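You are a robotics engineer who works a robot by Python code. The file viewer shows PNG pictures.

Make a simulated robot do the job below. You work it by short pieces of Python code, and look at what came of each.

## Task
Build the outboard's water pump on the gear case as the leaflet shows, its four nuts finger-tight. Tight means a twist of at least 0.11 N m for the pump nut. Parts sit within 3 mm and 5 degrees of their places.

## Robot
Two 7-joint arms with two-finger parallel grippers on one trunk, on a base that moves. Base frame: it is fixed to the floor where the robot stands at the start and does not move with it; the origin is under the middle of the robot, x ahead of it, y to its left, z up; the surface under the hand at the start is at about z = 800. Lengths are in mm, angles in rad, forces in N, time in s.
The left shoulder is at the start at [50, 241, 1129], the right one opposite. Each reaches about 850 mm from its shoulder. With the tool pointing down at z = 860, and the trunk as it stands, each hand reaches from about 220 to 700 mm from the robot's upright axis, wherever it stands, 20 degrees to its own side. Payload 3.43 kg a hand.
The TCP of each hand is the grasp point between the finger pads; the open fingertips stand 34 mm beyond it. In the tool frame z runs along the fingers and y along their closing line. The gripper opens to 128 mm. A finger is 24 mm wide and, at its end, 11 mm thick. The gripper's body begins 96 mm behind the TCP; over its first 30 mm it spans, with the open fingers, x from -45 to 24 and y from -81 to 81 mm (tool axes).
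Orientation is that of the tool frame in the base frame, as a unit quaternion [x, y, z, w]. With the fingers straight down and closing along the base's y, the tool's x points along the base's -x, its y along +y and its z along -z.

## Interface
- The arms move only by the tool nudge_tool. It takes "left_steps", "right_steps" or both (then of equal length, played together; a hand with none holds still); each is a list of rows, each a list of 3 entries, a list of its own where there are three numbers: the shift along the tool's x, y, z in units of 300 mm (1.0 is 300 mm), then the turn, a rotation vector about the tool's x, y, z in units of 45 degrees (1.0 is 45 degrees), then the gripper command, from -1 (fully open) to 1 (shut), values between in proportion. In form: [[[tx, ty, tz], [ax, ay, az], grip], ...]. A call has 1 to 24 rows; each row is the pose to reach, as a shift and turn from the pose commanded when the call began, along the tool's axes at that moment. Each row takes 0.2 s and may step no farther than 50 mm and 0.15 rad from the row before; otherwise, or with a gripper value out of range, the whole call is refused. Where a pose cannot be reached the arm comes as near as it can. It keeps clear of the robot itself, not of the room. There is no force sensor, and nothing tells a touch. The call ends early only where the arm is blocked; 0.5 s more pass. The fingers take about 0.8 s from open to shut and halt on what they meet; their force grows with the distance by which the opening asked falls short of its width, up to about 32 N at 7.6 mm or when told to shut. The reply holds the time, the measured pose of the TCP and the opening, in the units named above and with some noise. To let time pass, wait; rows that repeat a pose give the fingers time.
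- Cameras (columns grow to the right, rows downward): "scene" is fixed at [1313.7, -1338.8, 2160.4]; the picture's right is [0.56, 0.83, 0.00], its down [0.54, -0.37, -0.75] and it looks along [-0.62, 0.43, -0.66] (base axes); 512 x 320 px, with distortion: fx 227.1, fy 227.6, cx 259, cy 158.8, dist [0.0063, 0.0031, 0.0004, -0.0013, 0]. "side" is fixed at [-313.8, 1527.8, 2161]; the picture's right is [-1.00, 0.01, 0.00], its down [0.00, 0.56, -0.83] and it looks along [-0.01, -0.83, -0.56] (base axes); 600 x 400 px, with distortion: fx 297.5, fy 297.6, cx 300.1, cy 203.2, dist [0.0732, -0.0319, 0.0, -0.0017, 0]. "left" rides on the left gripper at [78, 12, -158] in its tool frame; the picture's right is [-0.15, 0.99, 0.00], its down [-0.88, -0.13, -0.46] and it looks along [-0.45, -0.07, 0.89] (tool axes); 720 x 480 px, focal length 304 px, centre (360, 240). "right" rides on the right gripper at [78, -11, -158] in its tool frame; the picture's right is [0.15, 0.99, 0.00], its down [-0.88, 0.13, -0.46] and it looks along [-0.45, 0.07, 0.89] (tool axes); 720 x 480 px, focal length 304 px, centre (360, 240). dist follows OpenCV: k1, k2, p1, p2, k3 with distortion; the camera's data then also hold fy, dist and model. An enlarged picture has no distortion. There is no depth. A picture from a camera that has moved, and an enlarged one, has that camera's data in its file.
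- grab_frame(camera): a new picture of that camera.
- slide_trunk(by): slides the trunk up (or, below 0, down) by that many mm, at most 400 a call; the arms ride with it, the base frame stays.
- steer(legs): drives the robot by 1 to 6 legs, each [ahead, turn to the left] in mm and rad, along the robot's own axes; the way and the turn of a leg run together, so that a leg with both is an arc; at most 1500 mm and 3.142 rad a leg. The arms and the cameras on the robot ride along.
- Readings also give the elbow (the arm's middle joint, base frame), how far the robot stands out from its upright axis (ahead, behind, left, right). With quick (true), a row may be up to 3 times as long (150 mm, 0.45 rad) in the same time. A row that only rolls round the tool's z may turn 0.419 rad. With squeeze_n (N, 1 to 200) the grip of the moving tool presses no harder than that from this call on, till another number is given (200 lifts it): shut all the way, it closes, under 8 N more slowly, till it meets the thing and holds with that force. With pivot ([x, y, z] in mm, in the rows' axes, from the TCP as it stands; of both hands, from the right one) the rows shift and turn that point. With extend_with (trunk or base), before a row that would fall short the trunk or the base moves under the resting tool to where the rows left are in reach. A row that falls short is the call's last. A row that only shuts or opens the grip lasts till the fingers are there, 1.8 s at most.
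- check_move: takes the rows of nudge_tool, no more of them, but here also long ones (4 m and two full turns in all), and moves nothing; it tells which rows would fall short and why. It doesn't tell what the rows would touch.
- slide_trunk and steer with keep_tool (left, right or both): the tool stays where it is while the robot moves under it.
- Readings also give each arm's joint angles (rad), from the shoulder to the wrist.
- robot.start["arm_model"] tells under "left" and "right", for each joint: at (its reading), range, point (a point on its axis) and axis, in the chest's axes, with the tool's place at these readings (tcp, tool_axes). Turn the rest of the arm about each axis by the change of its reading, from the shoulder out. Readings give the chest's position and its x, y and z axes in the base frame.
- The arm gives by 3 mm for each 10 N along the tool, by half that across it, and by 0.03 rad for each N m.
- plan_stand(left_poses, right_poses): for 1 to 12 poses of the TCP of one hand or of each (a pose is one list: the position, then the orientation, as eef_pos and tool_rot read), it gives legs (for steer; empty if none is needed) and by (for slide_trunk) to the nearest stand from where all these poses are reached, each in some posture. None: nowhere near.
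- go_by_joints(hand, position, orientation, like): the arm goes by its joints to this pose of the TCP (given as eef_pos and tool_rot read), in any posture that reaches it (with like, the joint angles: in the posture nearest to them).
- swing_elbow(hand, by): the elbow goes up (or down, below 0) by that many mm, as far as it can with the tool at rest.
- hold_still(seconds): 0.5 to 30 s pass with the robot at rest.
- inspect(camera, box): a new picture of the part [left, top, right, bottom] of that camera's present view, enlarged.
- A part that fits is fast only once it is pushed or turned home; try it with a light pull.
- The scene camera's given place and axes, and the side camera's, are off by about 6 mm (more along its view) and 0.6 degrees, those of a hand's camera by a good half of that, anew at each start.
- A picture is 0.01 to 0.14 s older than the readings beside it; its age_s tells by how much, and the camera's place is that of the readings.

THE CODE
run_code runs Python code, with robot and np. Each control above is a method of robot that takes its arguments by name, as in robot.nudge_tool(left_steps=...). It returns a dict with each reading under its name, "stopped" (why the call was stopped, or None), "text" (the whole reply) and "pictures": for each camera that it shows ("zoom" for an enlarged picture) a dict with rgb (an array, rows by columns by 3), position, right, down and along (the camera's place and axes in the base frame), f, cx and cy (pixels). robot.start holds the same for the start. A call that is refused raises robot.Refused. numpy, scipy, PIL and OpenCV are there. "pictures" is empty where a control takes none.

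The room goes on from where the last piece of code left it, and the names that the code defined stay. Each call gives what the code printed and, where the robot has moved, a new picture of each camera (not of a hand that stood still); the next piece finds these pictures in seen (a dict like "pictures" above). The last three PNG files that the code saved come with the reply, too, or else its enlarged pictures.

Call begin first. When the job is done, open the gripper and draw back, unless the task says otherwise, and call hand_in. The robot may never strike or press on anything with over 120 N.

Request:
begin()

```text
The code runs in /workdir/runs/start0.
time_s: 0.0
left_eef_pos: [473.3, 53.6, 1066.1]
left_tool_rot: [0.0, 1.0, -0.001, 0.0]
left_gripper_width: 127.9
left_joint angles: [1.998, 0.29, -1.627, 1.386, 1.962, -1.71, 1.114]
left_elbow: [323.6, 306.4, 1249.4]
right_eef_pos: [377.5, -339.1, 1055.2]
right_tool_rot: [0.001, 1.0, 0.0, 0.0]
right_gripper_width: 128.1
right_joint angles: [-0.337, 2.135, 0.585, 1.932, -1.012, 1.546, -2.529]
right_elbow: [122.6, -497.3, 1286.8]
trunk travel left (down, up): [-300.0, 101.0]
robot x, y, heading: [-1.7, -2.2, -0.003]
stands out: [519.0, 280.0, 372.0, 571.0]
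chest position: [-1.2, -0.6, 1129.1]
chest axes: [[1.0, 0.0, 0.0], [0.0, 1.0, 0.0], [0.0, 0.0, 1.0]]
at 0 s; pictures: scene, right, left, side
```

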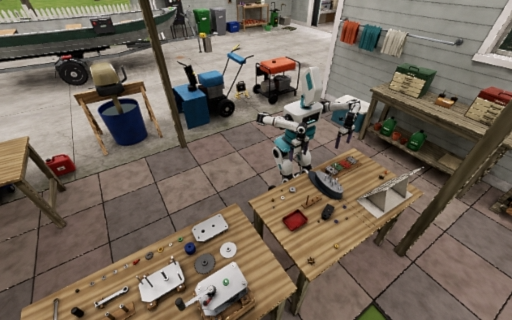

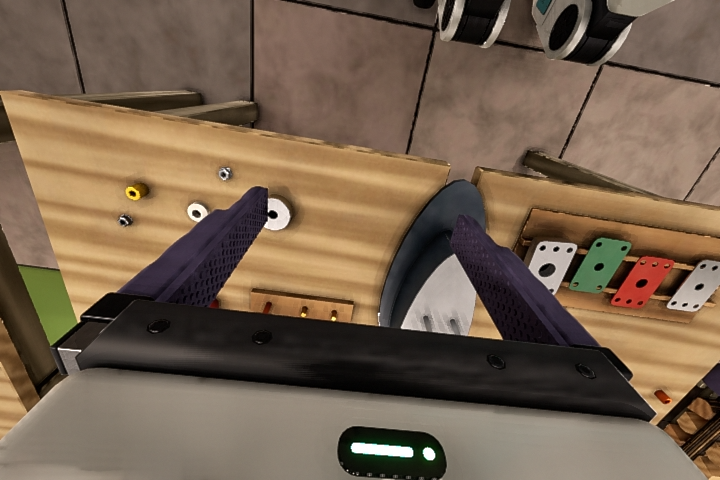

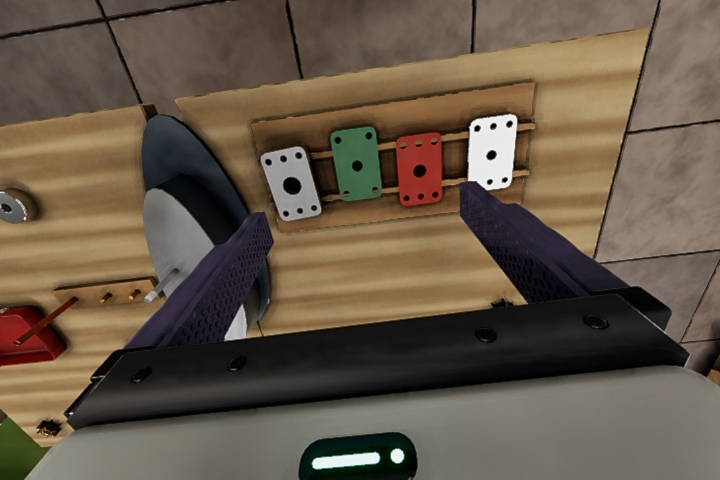

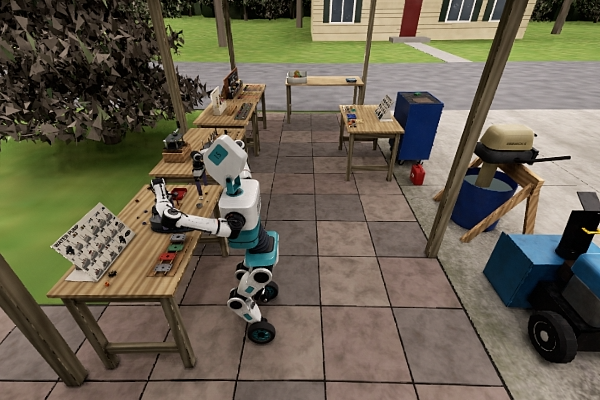

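```python
print(robot.start.keys())
for k,v in robot.start.items():
    if k not in ('pictures','text'): print(k,v)
for c,p in robot.start['pictures'].items():
    print(c,{k:(v if k!='rgb' else v.shape) for k,v in p.items()})
r=robot.inspect(camera='side',box=[40,190,150,290])
r=robot.inspect(camera='scene',box=[260,140,430,250])
print(r['text'])
```

```text
dict_keys(['stopped', 'text', 'time_s', 'left_eef_pos', 'left_tool_rot', 'left_gripper_width', 'left_joint angles', 'left_elbow', 'right_eef_pos', 'right_tool_rot', 'right_gripper_width', 'right_joint angles', 'right_elbow', 'trunk travel left (down, up)', 'robot x, y, heading', 'stands out', 'chest position', 'chest axes', 'pictures', 'arm_model'])
stopped None
time_s 0.0
left_eef_pos [473.3, 53.6, 1066.1]
left_tool_rot [0.0, 1.0, -0.001, 0.0]
left_gripper_width 127.9
left_joint angles [1.998, 0.29, -1.627, 1.386, 1.962, -1.71, 1.114]
left_elbow [323.6, 306.4, 1249.4]
right_eef_pos [377.5, -339.1, 1055.2]
right_tool_rot [0.001, 1.0, 0.0, 0.0]
right_gripper_width 128.1
right_joint angles [-0.337, 2.135, 0.585, 1.932, -1.012, 1.546, -2.529]
right_elbow [122.6, -497.3, 1286.8]
trunk travel left (down, up) [-300.0, 101.0]
robot x, y, heading [-1.7, -2.2, -0.003]
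stands out [519.0, 280.0, 372.0, 571.0]
chest position [-1.2, -0.6, 1129.1]
chest axes [[1.0, 0.0, 0.0], [0.0, 1.0, 0.0], [0.0, 0.0, 1.0]]
arm_model {'left': {'at': [1.99823, 0.28938, -1.62682, 1.38492, 1.96192, -1.7099, 1.11335], 'range': [[-1.15192, 2.96706], [-0.40143, 2.56563], [-2.56563, 2.56563], [0.03491, 2.51327], [-2.86234, 2.86234], [-2.00713, 2.00713], [-3.00197, 3.00197]], 'point': [[50.0, 176.7, 0.0], [50.0, 241.1, 0.0], [131.1, 267.7, 36.9], [326.0, 310.5, 124.5], [384.3, 234.4, 145.4], [473.8, 53.3, 173.9], [473.8, 53.3, 118.9]], 'axis': [[0.0, -1.0, 0.0], [-0.4145, 0.0, 0.9101], [-0.8722, -0.2853, -0.3973], [0.3993, 0.0536, -0.9152], [-0.4387, 0.8877, -0.1394], [-0.8965, -0.4431, -0.0006], [-0.0008, 0.0004, 1.0]], 'slides': [False, False, False, False, False, False, False], 'tcp': [474.0, 53.2, -62.1], 'tool_axes': [[-1.0, -0.0017, -0.0008], [-0.0017, 1.0, -0.0004], [0.0008, -0.0004, -1.0]]}, 'right': {'at': [-0.33632, 2.13419, 0.58381, 1.93208, -1.01264, 1.54636, -2.52846], 'range': [[-1.15192, 2.96706], [-0.40143, 2.56563], [-2.56563, 2.56563], [0.03491, 2.51327], [-2.86234, 2.86234], [-2.00713, 2.00713], [-3.00197, 3.00197]], 'point': [[50.0, -176.8, 0.0], [50.0, -241.2, 0.0], [66.4, -319.8, 46.9], [123.5, -497.3, 159.6], [212.0, -456.0, 167.9], [378.9, -338.8, 162.9], [378.9, -338.8, 107.9]], 'axis': [[0.0, -1.0, 0.0], [-0.944, 0.0, 0.33], [0.1762, -0.8454, 0.5042], [-0.2876, 0.4456, 0.8478], [0.8184, 0.5742, -0.0241], [-0.5744, 0.8186, -0.0005], [0.0005, -0.0003, -1.0]], 'slides': [False, False, False, False, False, False, False], 'tcp': [379.0, -338.9, -73.1], 'tool_axes': [[-1.0, 0.0013, -0.0005], [0.0013, 1.0, -0.0003], [0.0005, -0.0003, -1.0]]}}
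scene {'position': array([ 1313.7, -1338.8,  2160.4]), 'right': array([0.5631, 0.8264, 0.    ]), 'down': array([ 0.542 , -0.3694, -0.7548]), 'along': array([-0.6238,  0.4251, -0.6559]), 'f': 227.1, 'cx': 259.0, 'cy': 158.8, 'fy': 227.6, 'dist': array([ 0.0063,  0.0031,  0.0004, -0.0013,  0.    ]), 'model': 'radial', 'age_s': 0.05, 'rgb': (320, 512, 3)}
right {'position': array([ 302. , -350.8, 1213.5]), 'right': array([-1.437e-01,  9.896e-01, -1.000e-04]), 'down': array([0.8811, 0.1279, 0.4554]), 'along': array([ 0.4506,  0.0653, -0.8903]), 'f': 303.6, 'cx': 360.0, 'cy': 240.0, 'age_s': 0.042, 'rgb': (480, 720, 3)}
left {'position': array([ 395.7,   65.1, 1226.6]), 'right': array([0.1462, 0.9893, 0.0015]), 'down': array([ 0.8805, -0.1308,  0.4557]), 'along': array([ 0.4511, -0.0653, -0.8901]), 'f': 303.6, 'cx': 360.0, 'cy': 240.0, 'age_s': 0.041, 'rgb': (480, 720, 3)}
side {'position': array([-313.8, 1527.8, 2161. ]), 'right': array([-1.   ,  0.007,  0.   ]), 'down': array([ 0.0039,  0.5615, -0.8275]), 'along': array([-0.0058, -0.8274, -0.5615]), 'f': 297.5, 'cx': 300.1, 'cy': 203.2, 'fy': 297.6, 'dist': array([ 0.0732, -0.0319,  0.    , -0.0017,  0.    ]), 'model': 'radial', 'age_s': 0.077, 'rgb': (400, 600, 3)}
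2.92 times; it has an f, cx and cy of its own
at 0 s; pictures: 002_zoom.png, 003_zoom.png
```

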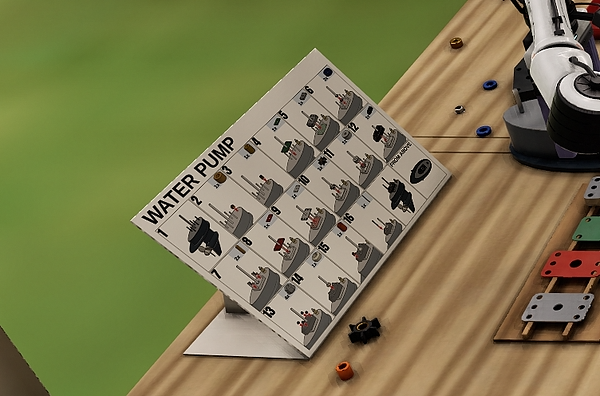

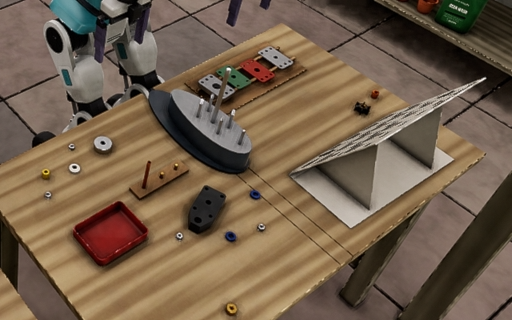

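```python
import cv2, time
from PIL import Image
from scipy.spatial.transform import Rotation as Rot
np.set_printoptions(precision=2,suppress=True)
def ray(p,u,v):
    x=(u-p['cx'])/p['f']; y=(v-p['cy'])/p.get('fy',p['f'])
    if 'dist' in p and p['dist'] is not None:
        K=np.array([[p['f'],0,p['cx']],[0,p.get('fy',p['f']),p['cy']],[0,0,1]])
        x,y=cv2.undistortPoints(np.array([[[u,v]]],float),K,np.array(p['dist'],float))[0,0]
    d=x*np.array(p['right'])+y*np.array(p['down'])+np.array(p['along'])
    return np.array(p['position'],float),d/np.linalg.norm(d)
def onz(p,u,v,z):
    o,d=ray(p,u,v); return o+d*(z-o[2])/d[2]
def proj(p,P):
    q=np.array(P,float)-p['position']
    z=q@p['along']
    return np.stack([p['cx']+p['f']*(q@p['right'])/z,p['cy']+p.get('fy',p['f'])*(q@p['down'])/z],-1)
def tri(obs):
    A=np.zeros((3,3));b=np.zeros(3);L=[]
    for p,u,v in obs:
        o,d=ray(p,u,v);M=np.eye(3)-np.outer(d,d);A+=M;b+=M@o;L.append((o,M))
    X=np.linalg.solve(A,b)
    return X,[round(float(np.linalg.norm(M@(X-o))),2) for o,M in L]
zs=robot.inspect(camera='side',box=[40,190,150,290])['pictures']['zoom']
zc=robot.inspect(camera='scene',box=[260,140,430,250])['pictures']['zoom']
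print(tri([(zs,131,219),(zc,486,78)]))
print(tri([(zs,311,358),(zc,440,160)]))
print(tri([(zs,316,48),(zc,376,143)]))
print(tri([(zs,452,176),(zc,289,174)]))
print(tri([(zs,365,329),(zc,363,108)]))
print(tri([(zs,344,369),(zc,375,94)]))
print(tri([(zs,456,43),(zc,231,309)]))
for n,(u,v) in dict(tray=(110,232),hous=(207,210),blue1=(255,195),blue2=(230,236),nut1=(262,227),nut2=(179,236),cup=(103,144),wash=(75,169),yel=(45,174),nut3=(72,147),nut4=(48,195),rack=(160,180)).items():
    print(n,onz(zc,u,v,805))
```

```text
(array([ 995.97,  295.21, 1057.46]), [0.7, 0.7])
(array([957.13, 269.8 , 742.45]), [63.52, 63.52])
(array([ 967.42, -118.82, 1057.9 ]), [1.88, 1.88])
(array([ 820.01, -108.84,  792.38]), [1.16, 1.16])
(array([788.1 , 256.75, 800.4 ]), [1.64, 1.64])
(array([776.09, 335.67, 802.86]), [0.2, 0.2])
(array([ 991.07, -524.52,  797.29]), [0.44, 0.44])
tray [ 697.71 -617.21  805.  ]
hous [ 784.05 -378.64  805.  ]
blue1 [ 820.34 -245.16  805.  ]
blue2 [ 866.38 -389.31  805.  ]
nut1 [ 892.54 -306.43  805.  ]
nut2 [ 798.26 -489.28  805.  ]
cup [ 476.78 -449.59  805.  ]
wash [ 501.34 -566.04  805.  ]
yel [ 470.54 -640.42  805.  ]
nut3 [ 437.99 -525.42  805.  ]
nut4 [ 528.04 -674.14  805.  ]
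rack [ 651.95 -408.66  805.  ]
at 0 s; pictures: 004_zoom.png, 005_zoom.png
```

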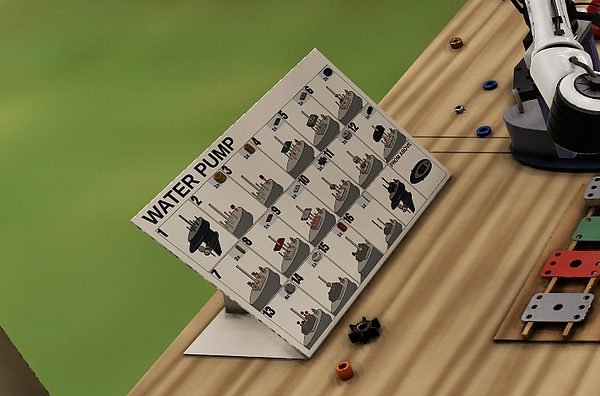

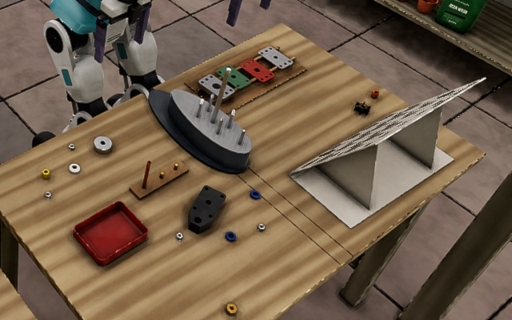

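```python
S=dict(robot.start)
def upd(r):
    for k,v in r.items():
        if k not in('pictures','text'): S[k]=v
    if r.get('stopped'): print('STOPPED:',r['stopped'])
    return r
def meas(h):
    return np.array(S[h+'_eef_pos'],float),Rot.from_quat(S[h+'_tool_rot'])
CMD={h:meas(h) for h in('left','right')}
GR={'left':-1.,'right':-1.}
def sync(h=None):
    for k in([h] if h else ['left','right']): CMD[k]=meas(k)
def g_of(w): return float(np.clip(1-2*w/128,-1,1))
def mkrows(h,way,step=40,astep=0.13):
    p0,R0=CMD[h]; pp,Rp=p0,R0; rows=[];poses=[]
    for (p,R,g) in way:
        p=np.array(p,float); rv=(Rp.inv()*R).as_rotvec()
        n=max(1,int(np.ceil(np.linalg.norm(p-pp)/step-1e-6)),int(np.ceil(np.linalg.norm(rv)/astep-1e-6)))
        for i in range(1,n+1):
            poses.append((pp+(p-pp)*i/n,Rp*Rot.from_rotvec(rv*i/n),g))
        pp,Rp=p,R
    return poses
def torows(h,poses):
    p0,R0=CMD[h]
    return [[(R0.inv().apply(p-p0)/300).tolist(),((R0.inv()*R).as_rotvec()/(np.pi/4)).tolist(),float(g)] for p,R,g in poses]
def play(h,poses,**kw):
    r=None
    while poses:
        n=min(24,len(poses))
        # keep each call's total turn under 170 deg
        for i in range(n):
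            if (CMD[h][1].inv()*poses[i][1]).magnitude()>2.9: n=max(1,i);break
        ch,poses=poses[:n],poses[n:]
        r=upd(robot.nudge_tool(**{h+'_steps':torows(h,ch)},**kw))
        GR[h]=ch[-1][2]
        if r.get('stopped'):
            print(r['text']); sync(h); return r
        CMD[h]=(ch[-1][0],ch[-1][1])
    return r
def move(h,p=None,R=None,w=None,step=40,astep=0.13,**kw):
    p=CMD[h][0] if p is None else np.array(p,float); R=CMD[h][1] if R is None else R
    g=GR[h] if w is None else g_of(w)
    return play(h,mkrows(h,[(p,R,g)],step,astep),**kw)
def check(h,p,R):
    poses=mkrows(h,[(p,R,GR[h])],200,0.6)
    r=robot.check_move(**{h+'_steps':torows(h,poses)}); return r['text']
def st(h):
    p,R=meas(h); pc,Rc=CMD[h]
    print(h,'t',S['time_s'],'pos',p,'err',p-pc,'rot err deg',np.degrees((R*Rc.inv()).as_rotvec()),'w',S[h+'_gripper_width'],'q',S[h+'_joint angles'])
DOWN=Rot.from_quat([0,1,0,0])
def Rd(yaw=0,pitch=0,roll=0):
    # yaw about base z; pitch>0 points the fingers ahead (along the yawed x)
    return Rot.from_euler('z',yaw,degrees=True)*Rot.from_euler('y',-pitch,degrees=True)*Rot.from_euler('x',roll,degrees=True)*DOWN
def save(a,name): Image.fromarray(np.ascontiguousarray(a)).save(name)
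R=Rd(0,55)
print(R.as_matrix())
print(check('left',[700,110,1090],R))
```

```text
[[-0.57  0.    0.82]
 [ 0.    1.    0.  ]
 [-0.82  0.   -0.57]]
every row is in reach
at 0 s; pictures: scene, side
```

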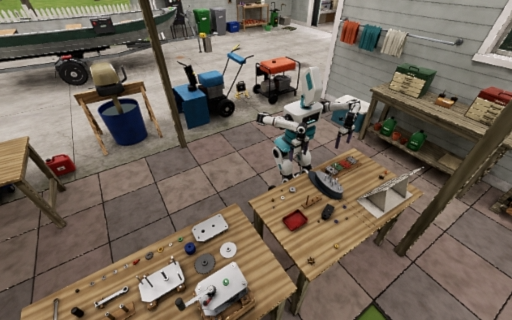

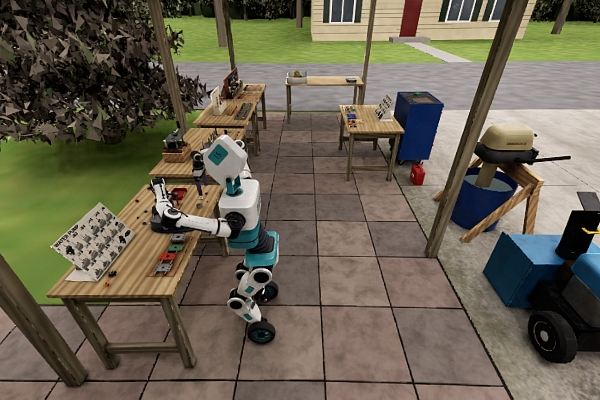

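```python
r=move('left',[760,95,1110],Rd(0,66)); st('left')
p=robot.grab_frame(camera='left')['pictures']['left']
print(proj(p,np.array([(996,295,1057),(967,-119,1058),(820,-109,800),(849,305,800)])))
```

```text
left t 2.3 pos [ 759.8   95.  1109.7] err [-0.2  0.  -0.3] rot err deg [ 0.12  0.08 -0.19] w 127.9 q [1.897, 0.295, -1.861, 1.229, 0.841, -0.911, 1.312]
[[ 517.63  167.84]
 [ 202.41  211.74]
 [  52.17 -126.23]
 [ 580.15 -198.38]]
at 2 s; pictures: scene, left, side
```

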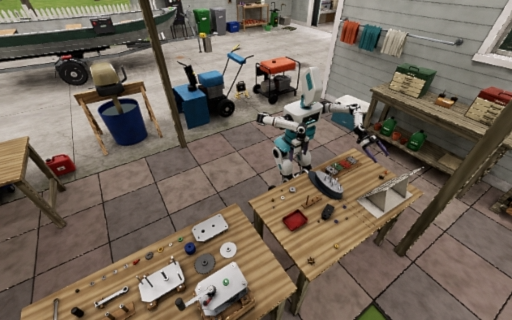

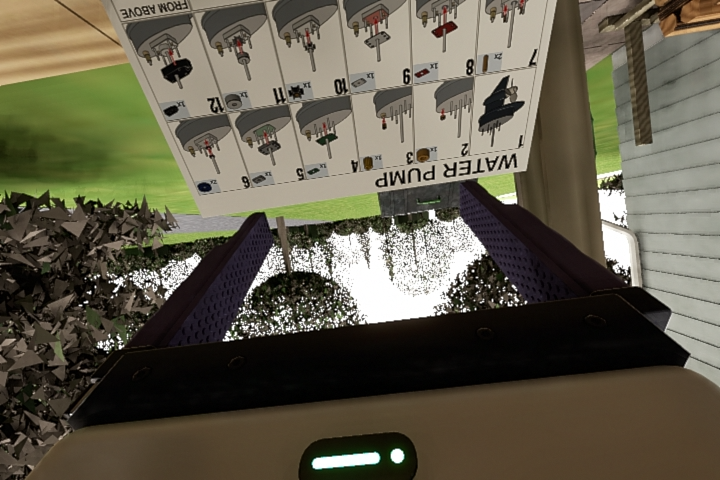

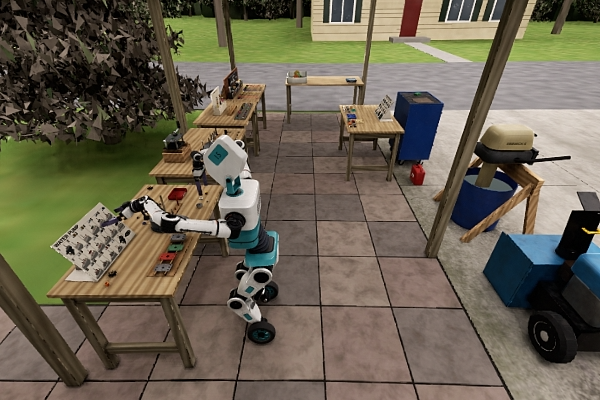

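```python
r=move('left',[765,95,1050],Rd(0,48)); st('left')
p=robot.grab_frame(camera='left')['pictures']['left']
print(proj(p,np.array([(996,295,1057),(967,-119,1058),(820,-109,800),(849,305,800)])))
```

```text
left t 3.4 pos [ 764.2   93.9 1050.4] err [-0.8 -1.1  0.4] rot err deg [ 0.   0.2 -0. ] w 127.9 q [1.824, 0.171, -1.798, 0.908, 1.258, -0.984, 0.901]
[[535.07 268.04]
 [209.1  306.24]
 [140.55  41.32]
 [545.19  -4.22]]
at 3 s; pictures: scene, left, side
```

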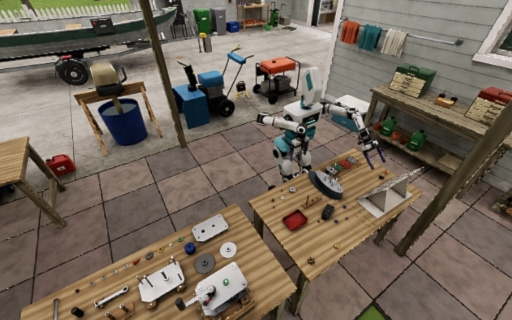

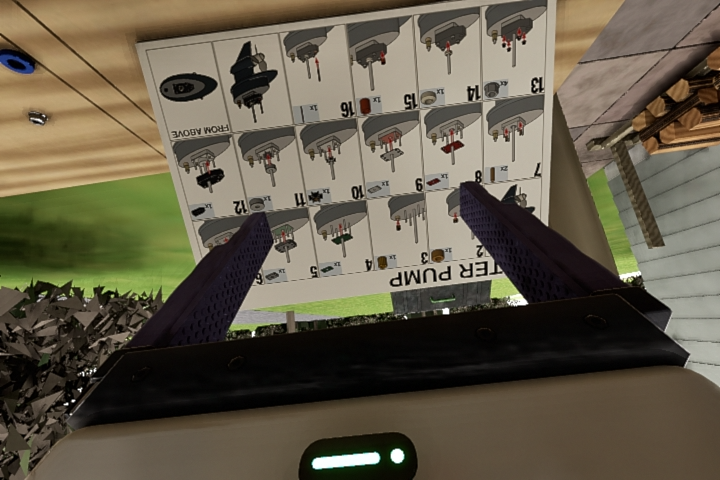

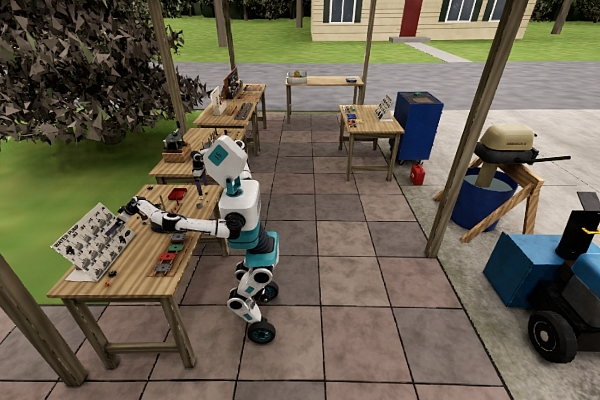

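```python
def zoom(cam,box): return robot.inspect(camera=cam,box=[int(round(b)) for b in box])['pictures']['zoom']
LZ={}
for n,b in dict(a=[410,0,560,110],b=[280,5,430,125],c=[140,25,295,145]).items():
    z=zoom('left',b); LZ[n]=z; print(z['rgb'].shape)
    save(cv2.resize(z['rgb'][::-1,::-1],None,fx=1.6,fy=1.6,interpolation=cv2.INTER_CUBIC),f'leaf_{n}.png')
```

```text
(480, 720, 3)
(480, 720, 3)
(480, 720, 3)
at 3 s; pictures: leaf_a.png, leaf_b.png, leaf_c.png
```

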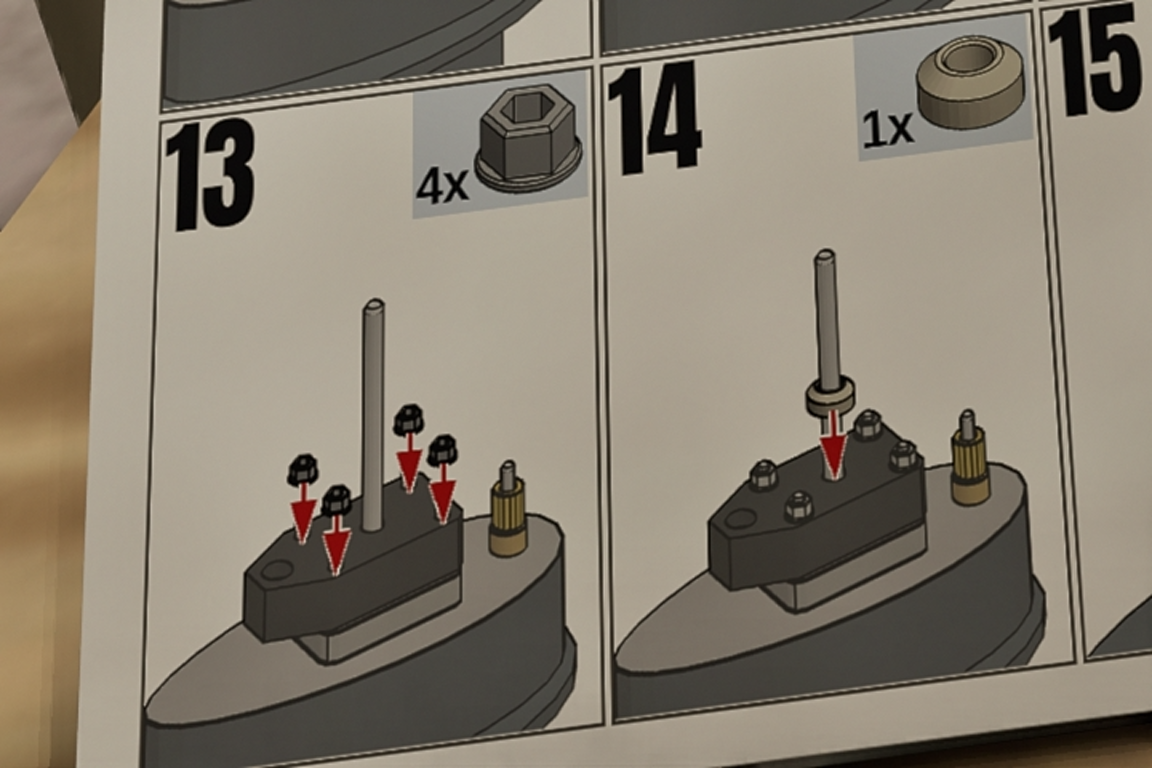

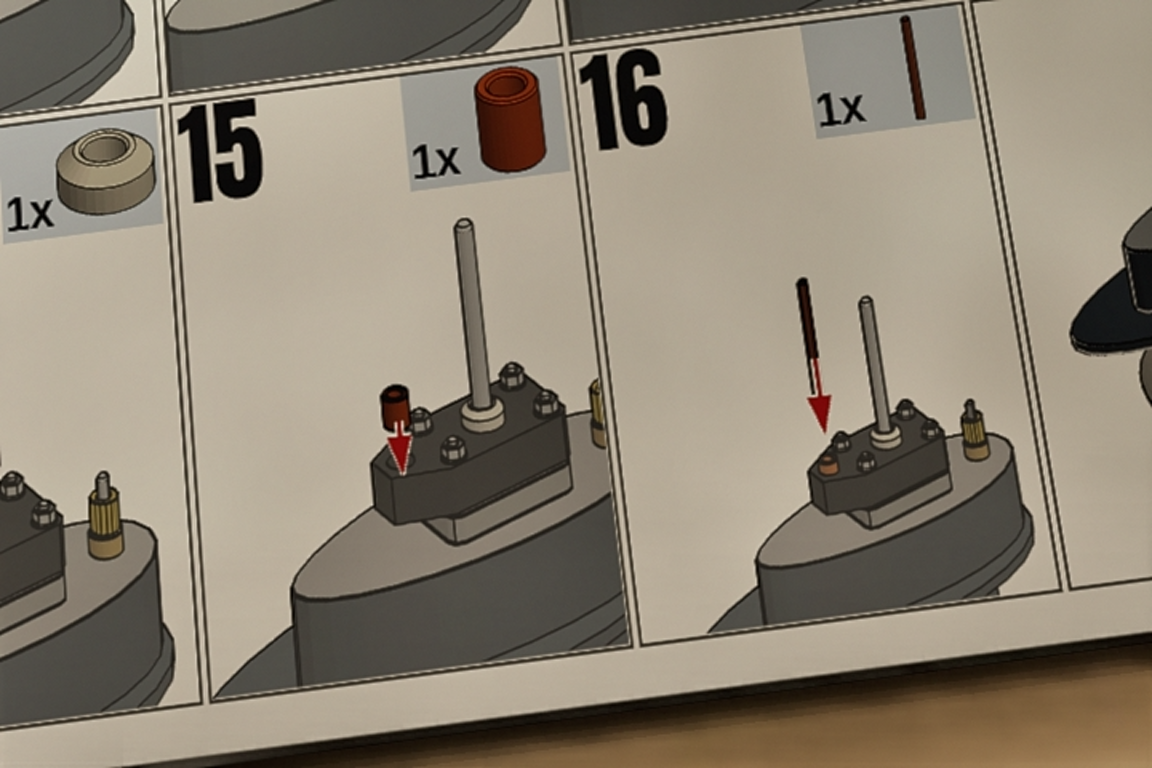

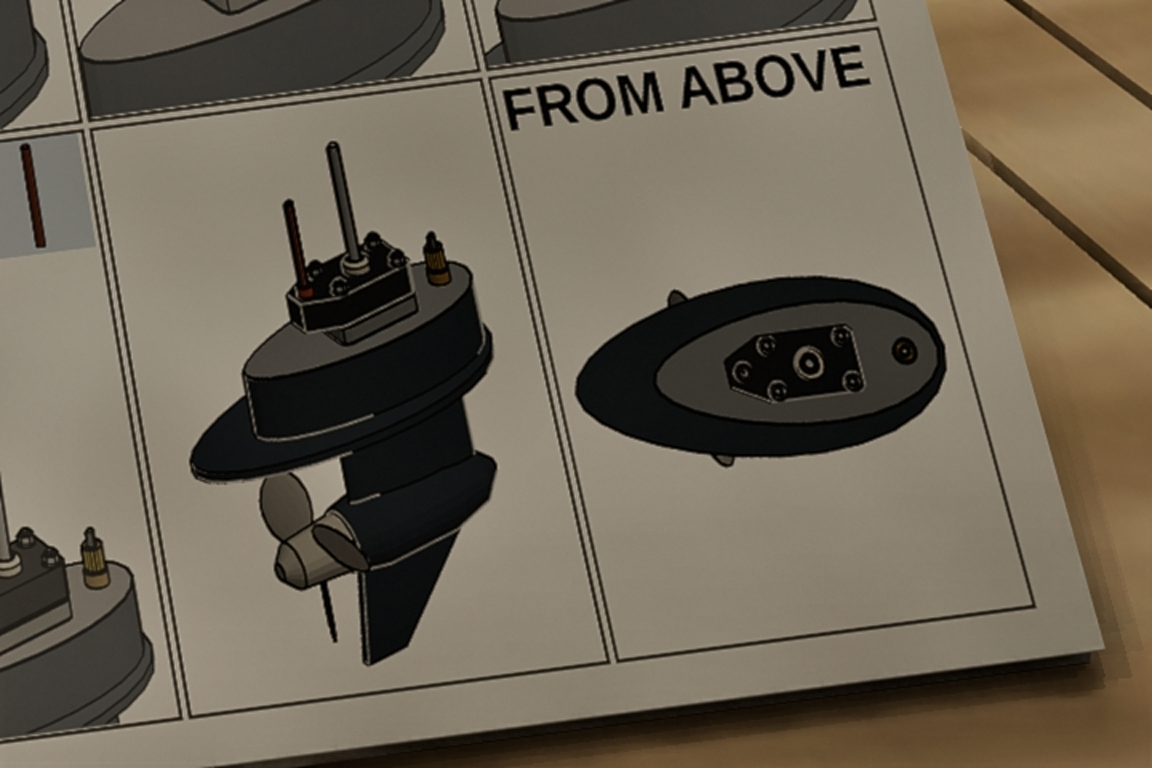

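```python
for n,b in dict(d=[410,92,560,195],e=[290,108,440,210],f=[165,120,315,225]).items():
    z=zoom('left',b); LZ[n]=z; print(z['rgb'].shape)
    save(cv2.resize(z['rgb'][::-1,::-1],None,fx=1.6,fy=1.6,interpolation=cv2.INTER_CUBIC),f'leaf_{n}.png')
```

```text
(480, 720, 3)
(480, 720, 3)
(480, 720, 3)
at 3 s; pictures: leaf_d.png, leaf_e.png, leaf_f.png
```

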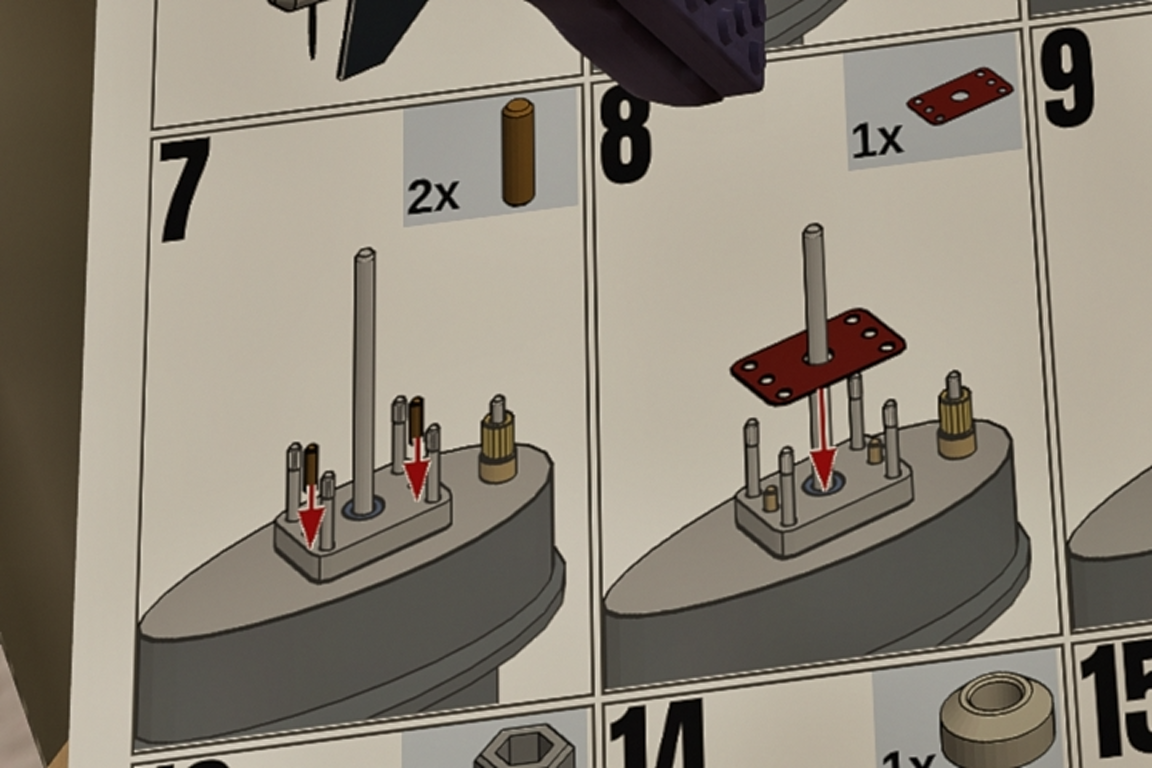

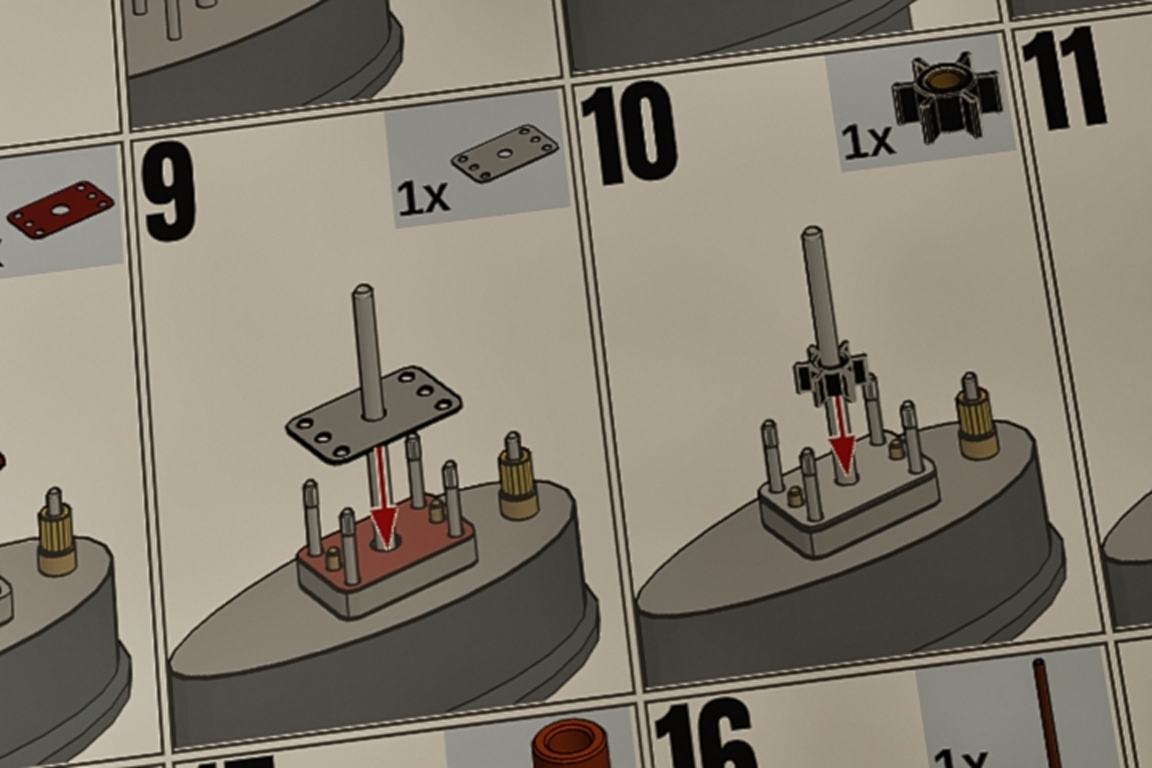

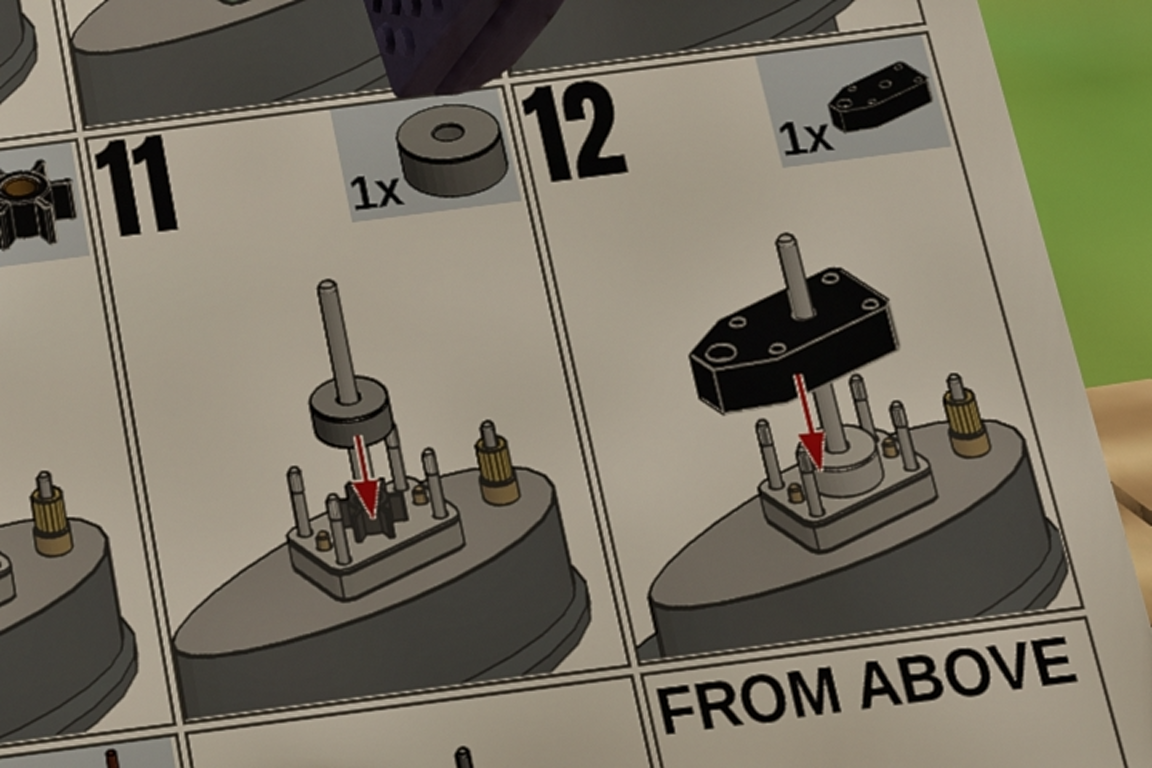

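```python
r=move('left',[760,95,1110],Rd(0,66)); st('left')
for n,b in dict(g=[405,65,555,170],h=[285,80,435,185],i=[165,95,315,200]).items():
    z=zoom('left',b); LZ[n]=z
    save(cv2.resize(z['rgb'][::-1,::-1],None,fx=1.6,fy=1.6,interpolation=cv2.INTER_CUBIC),f'leaf_{n}.png')
```

```text
left t 4.5 pos [ 760.    93.3 1113.1] err [ 0.  -1.7  3.1] rot err deg [ 0.03 -0.17  0.16] w 127.9 q [1.92, 0.283, -1.901, 1.223, 0.857, -0.897, 1.342]
at 4 s; pictures: scene, left, side, leaf_g.png, leaf_h.png, leaf_i.png
```

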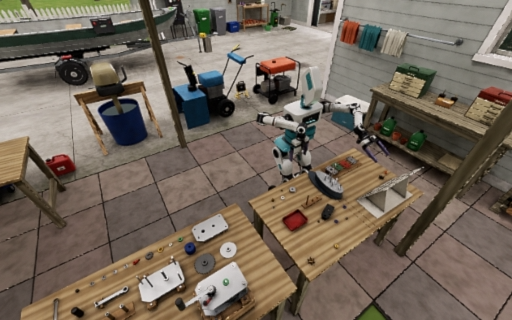

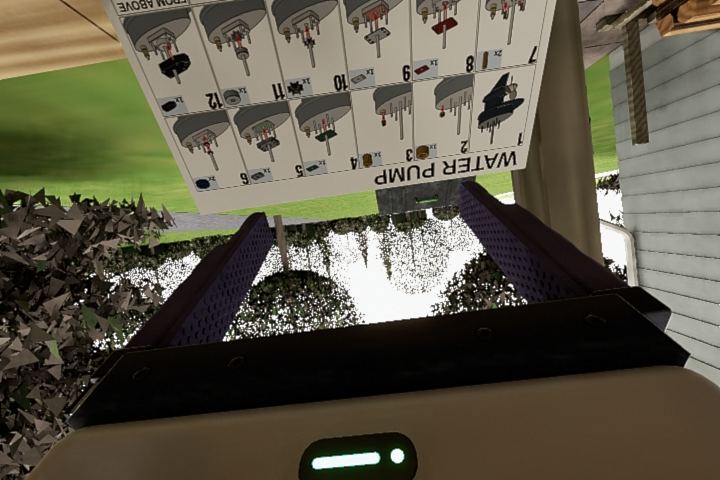

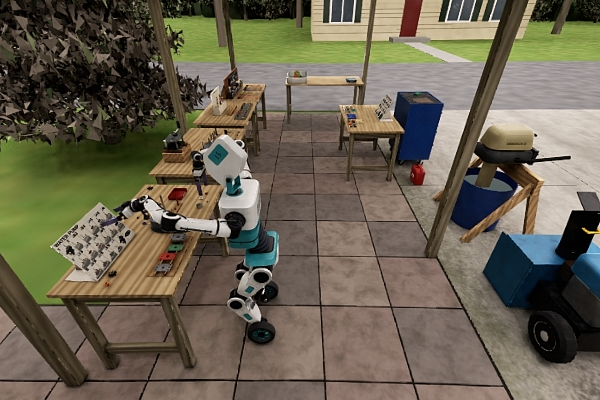

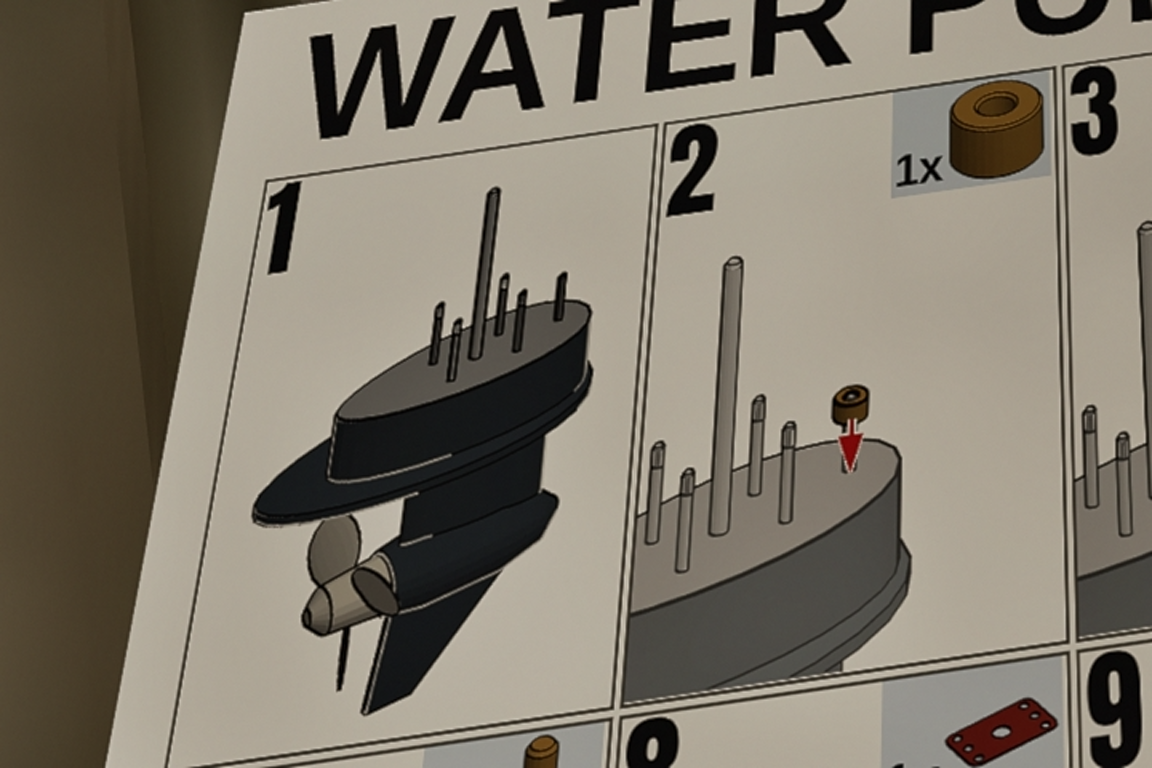

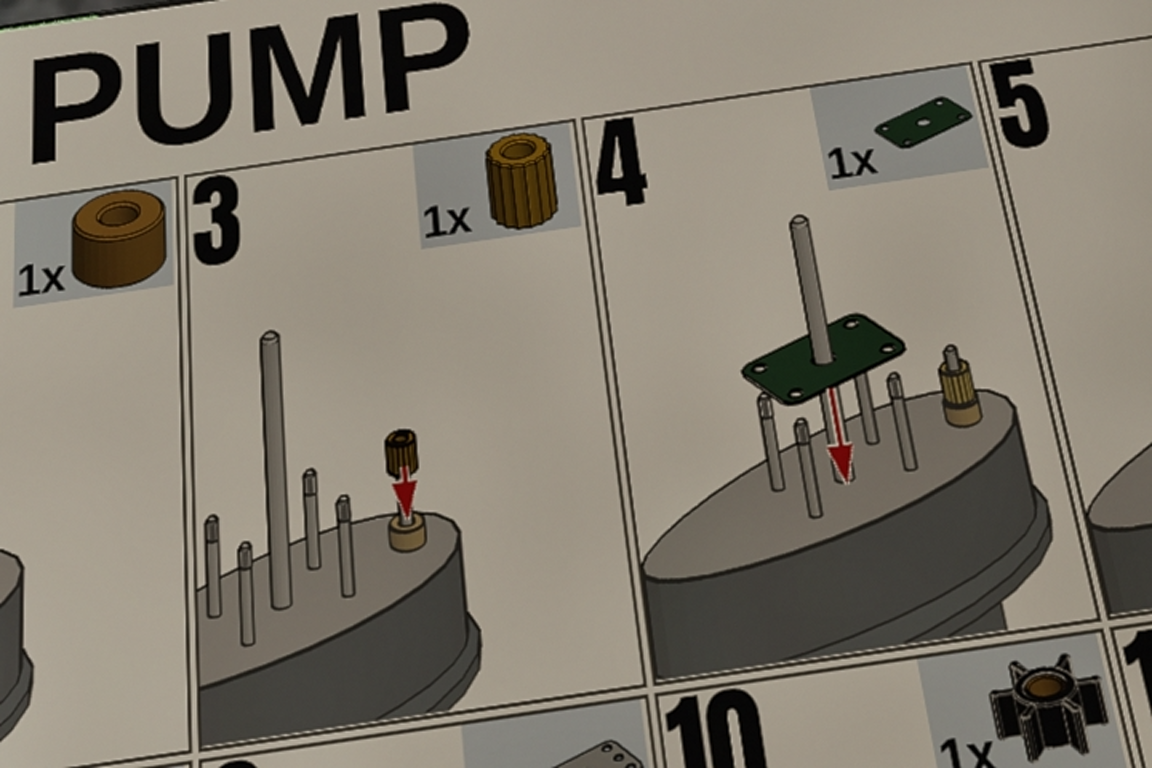

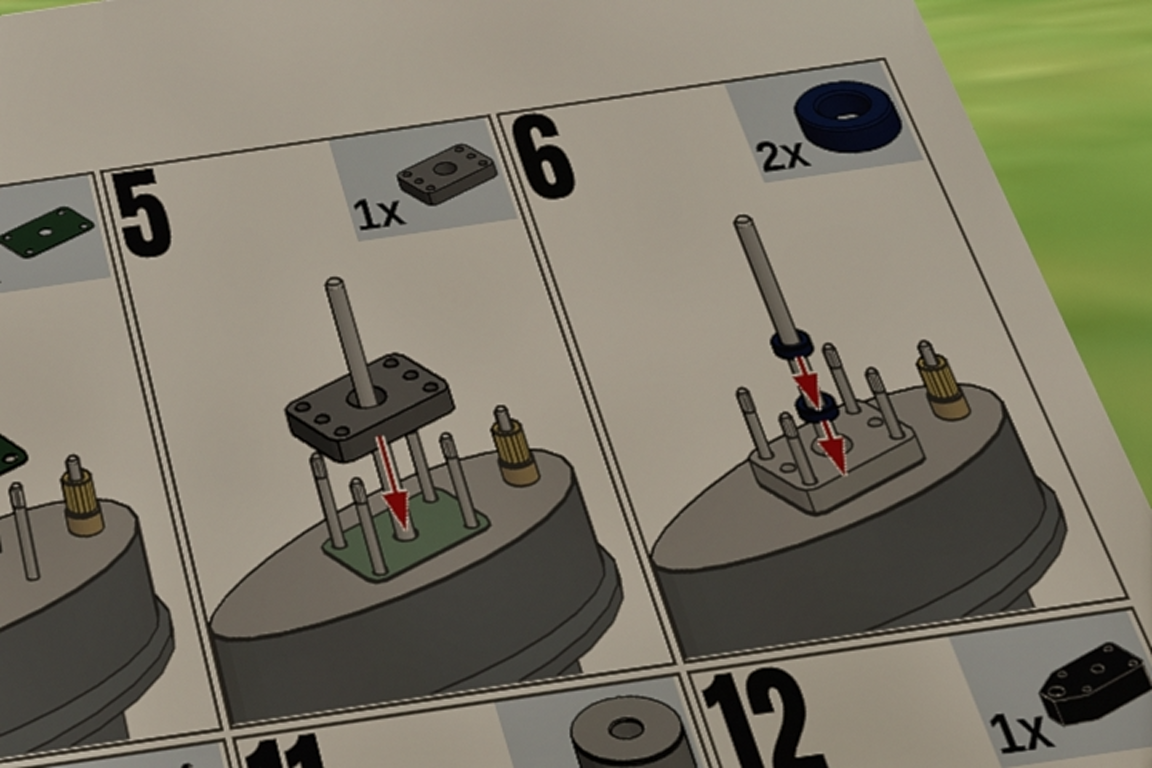

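```python
r=move('left',[600,60,1130],Rd(0,20)); st('left')
r=move('left',[600,-60,1110],Rd(0,0)); st('left')
L=[]
for i in range(8):
    r=upd(robot.grab_frame(camera='left'))
    L.append(np.r_[r['pictures']['left']['position'],np.array(r['pictures']['left']['along'])*1000])
print(np.array(L)); print(r.keys())
print(r['text'])
```

```text
left t 6.5 pos [ 600.2   60.3 1132.3] err [0.2 0.3 2.3] rot err deg [-0.09  0.08 -0.13] w 127.9 q [2.07, 0.168, -1.669, 1.019, 1.738, -1.587, 0.845]
left t 7.7 pos [ 600.9   -0.3 1120.6] err [ 0.9 59.7 10.6] rot err deg [-0.   -9.52 -0.11] w 127.9 q [1.997, -0.271, -1.642, 0.283, 1.778, -1.772, 0.564]
[[ 498.2    9.4 1265.5  591.7  -66.3 -803.5]
 [ 498.2    9.4 1265.5  591.7  -66.3 -803.5]
 [ 498.2    9.4 1265.5  591.7  -66.3 -803.5]
 [ 498.2    9.4 1265.5  591.7  -66.3 -803.5]
 [ 498.2    9.4 1265.5  591.7  -66.3 -803.5]
 [ 498.2    9.4 1265.5  591.7  -66.3 -803.5]
 [ 498.2    9.4 1265.5  591.7  -66.3 -803.5]
 [ 498.2    9.4 1265.5  591.7  -66.3 -803.5]]
dict_keys(['stopped', 'text', 'taken', 'pictures'])
taken
at 8 s; pictures: scene, left, side
```

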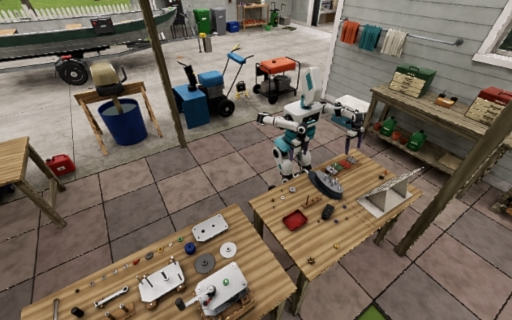

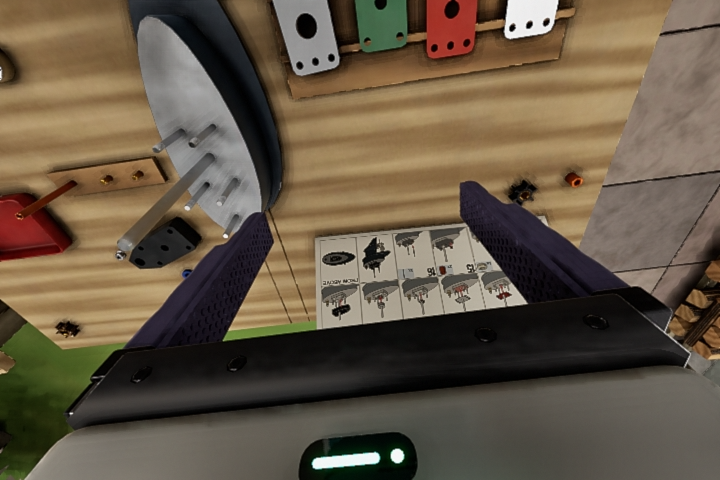

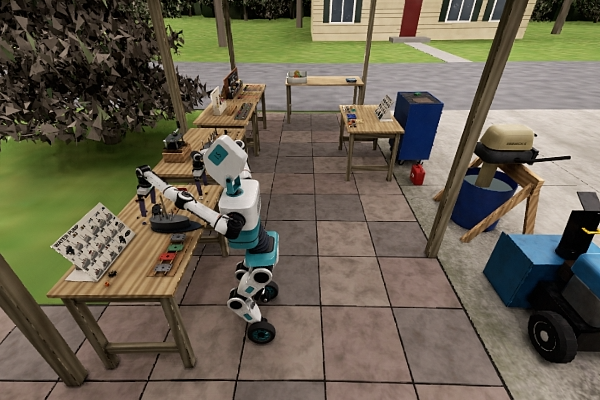

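```python
r=upd(robot.hold_still(seconds=0.5)); print(r['text']); sync('left')
L=[]
for i in range(6):
    r=upd(robot.hold_still(seconds=0.5)); L.append(np.r_[r['left_eef_pos'],np.array(r['left_tool_rot'])*1000,r['right_eef_pos'],r['left_gripper_width']])
print(np.array(L)); print(r.keys())
z1=zoom('left',[490,160,600,220]); z2=zoom('left',[20,295,110,355]); z3=zoom('left',[90,100,300,280])
```

```text
time_s: 8.2
left_eef_pos: [599.9, -1.9, 1121.3]
left_tool_rot: [0.001, 0.996, 0.0, 0.084]
left_gripper_width: 127.9
left_joint angles: [1.997, -0.272, -1.642, 0.281, 1.777, -1.77, 0.564]
left_elbow: [320.6, 137.3, 1248.9]
right_eef_pos: [377.5, -339.2, 1055.2]
right_tool_rot: [0.001, 1.0, 0.0, 0.0]
right_gripper_width: 128.1
right_joint angles: [-0.335, 2.135, 0.585, 1.93, -1.011, 1.548, -2.529]
right_elbow: [120.8, -493.8, 1290.1]
trunk travel left (down, up): [-300.0, 101.0]
robot x, y, heading: [-1.7, -2.2, -0.003]
stands out: [629.0, 280.0, 303.0, 571.0]
chest position: [1.3, 0.0, 1127.5]
chest axes: [[1.0, 0.0, 0.0], [0.0, 1.0, 0.0001], [0.0, -0.0001, 1.0]]
[[ 599.9   -1.8 1121.3    1.   996.     0.    84.   377.5 -339.1 1055.2
   127.9]
 [ 600.    -1.8 1121.3    1.   996.     0.    84.   377.5 -339.1 1055.2
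   127.9]
 [ 600.    -1.7 1121.4    1.   996.     0.    84.   377.5 -339.1 1055.2
   127.9]
 [ 600.    -1.8 1121.3    1.   996.     0.    84.   377.5 -339.1 1055.2
   127.9]
 [ 599.9   -1.8 1121.3    1.   996.     0.    84.   377.5 -339.1 1055.2
   127.9]
 [ 599.9   -1.8 1121.3    1.   996.     0.    84.   377.5 -339.1 1055.2
   127.9]]
dict_keys(['stopped', 'text', 'time_s', 'left_eef_pos', 'left_tool_rot', 'left_gripper_width', 'left_joint angles', 'left_elbow', 'right_eef_pos', 'right_tool_rot', 'right_gripper_width', 'right_joint angles', 'right_elbow', 'trunk travel left (down, up)', 'robot x, y, heading', 'stands out', 'chest position', 'chest axes', 'pictures'])
at 11 s; pictures: scene, side, 043_zoom.png, 044_zoom.png, 045_zoom.png
```

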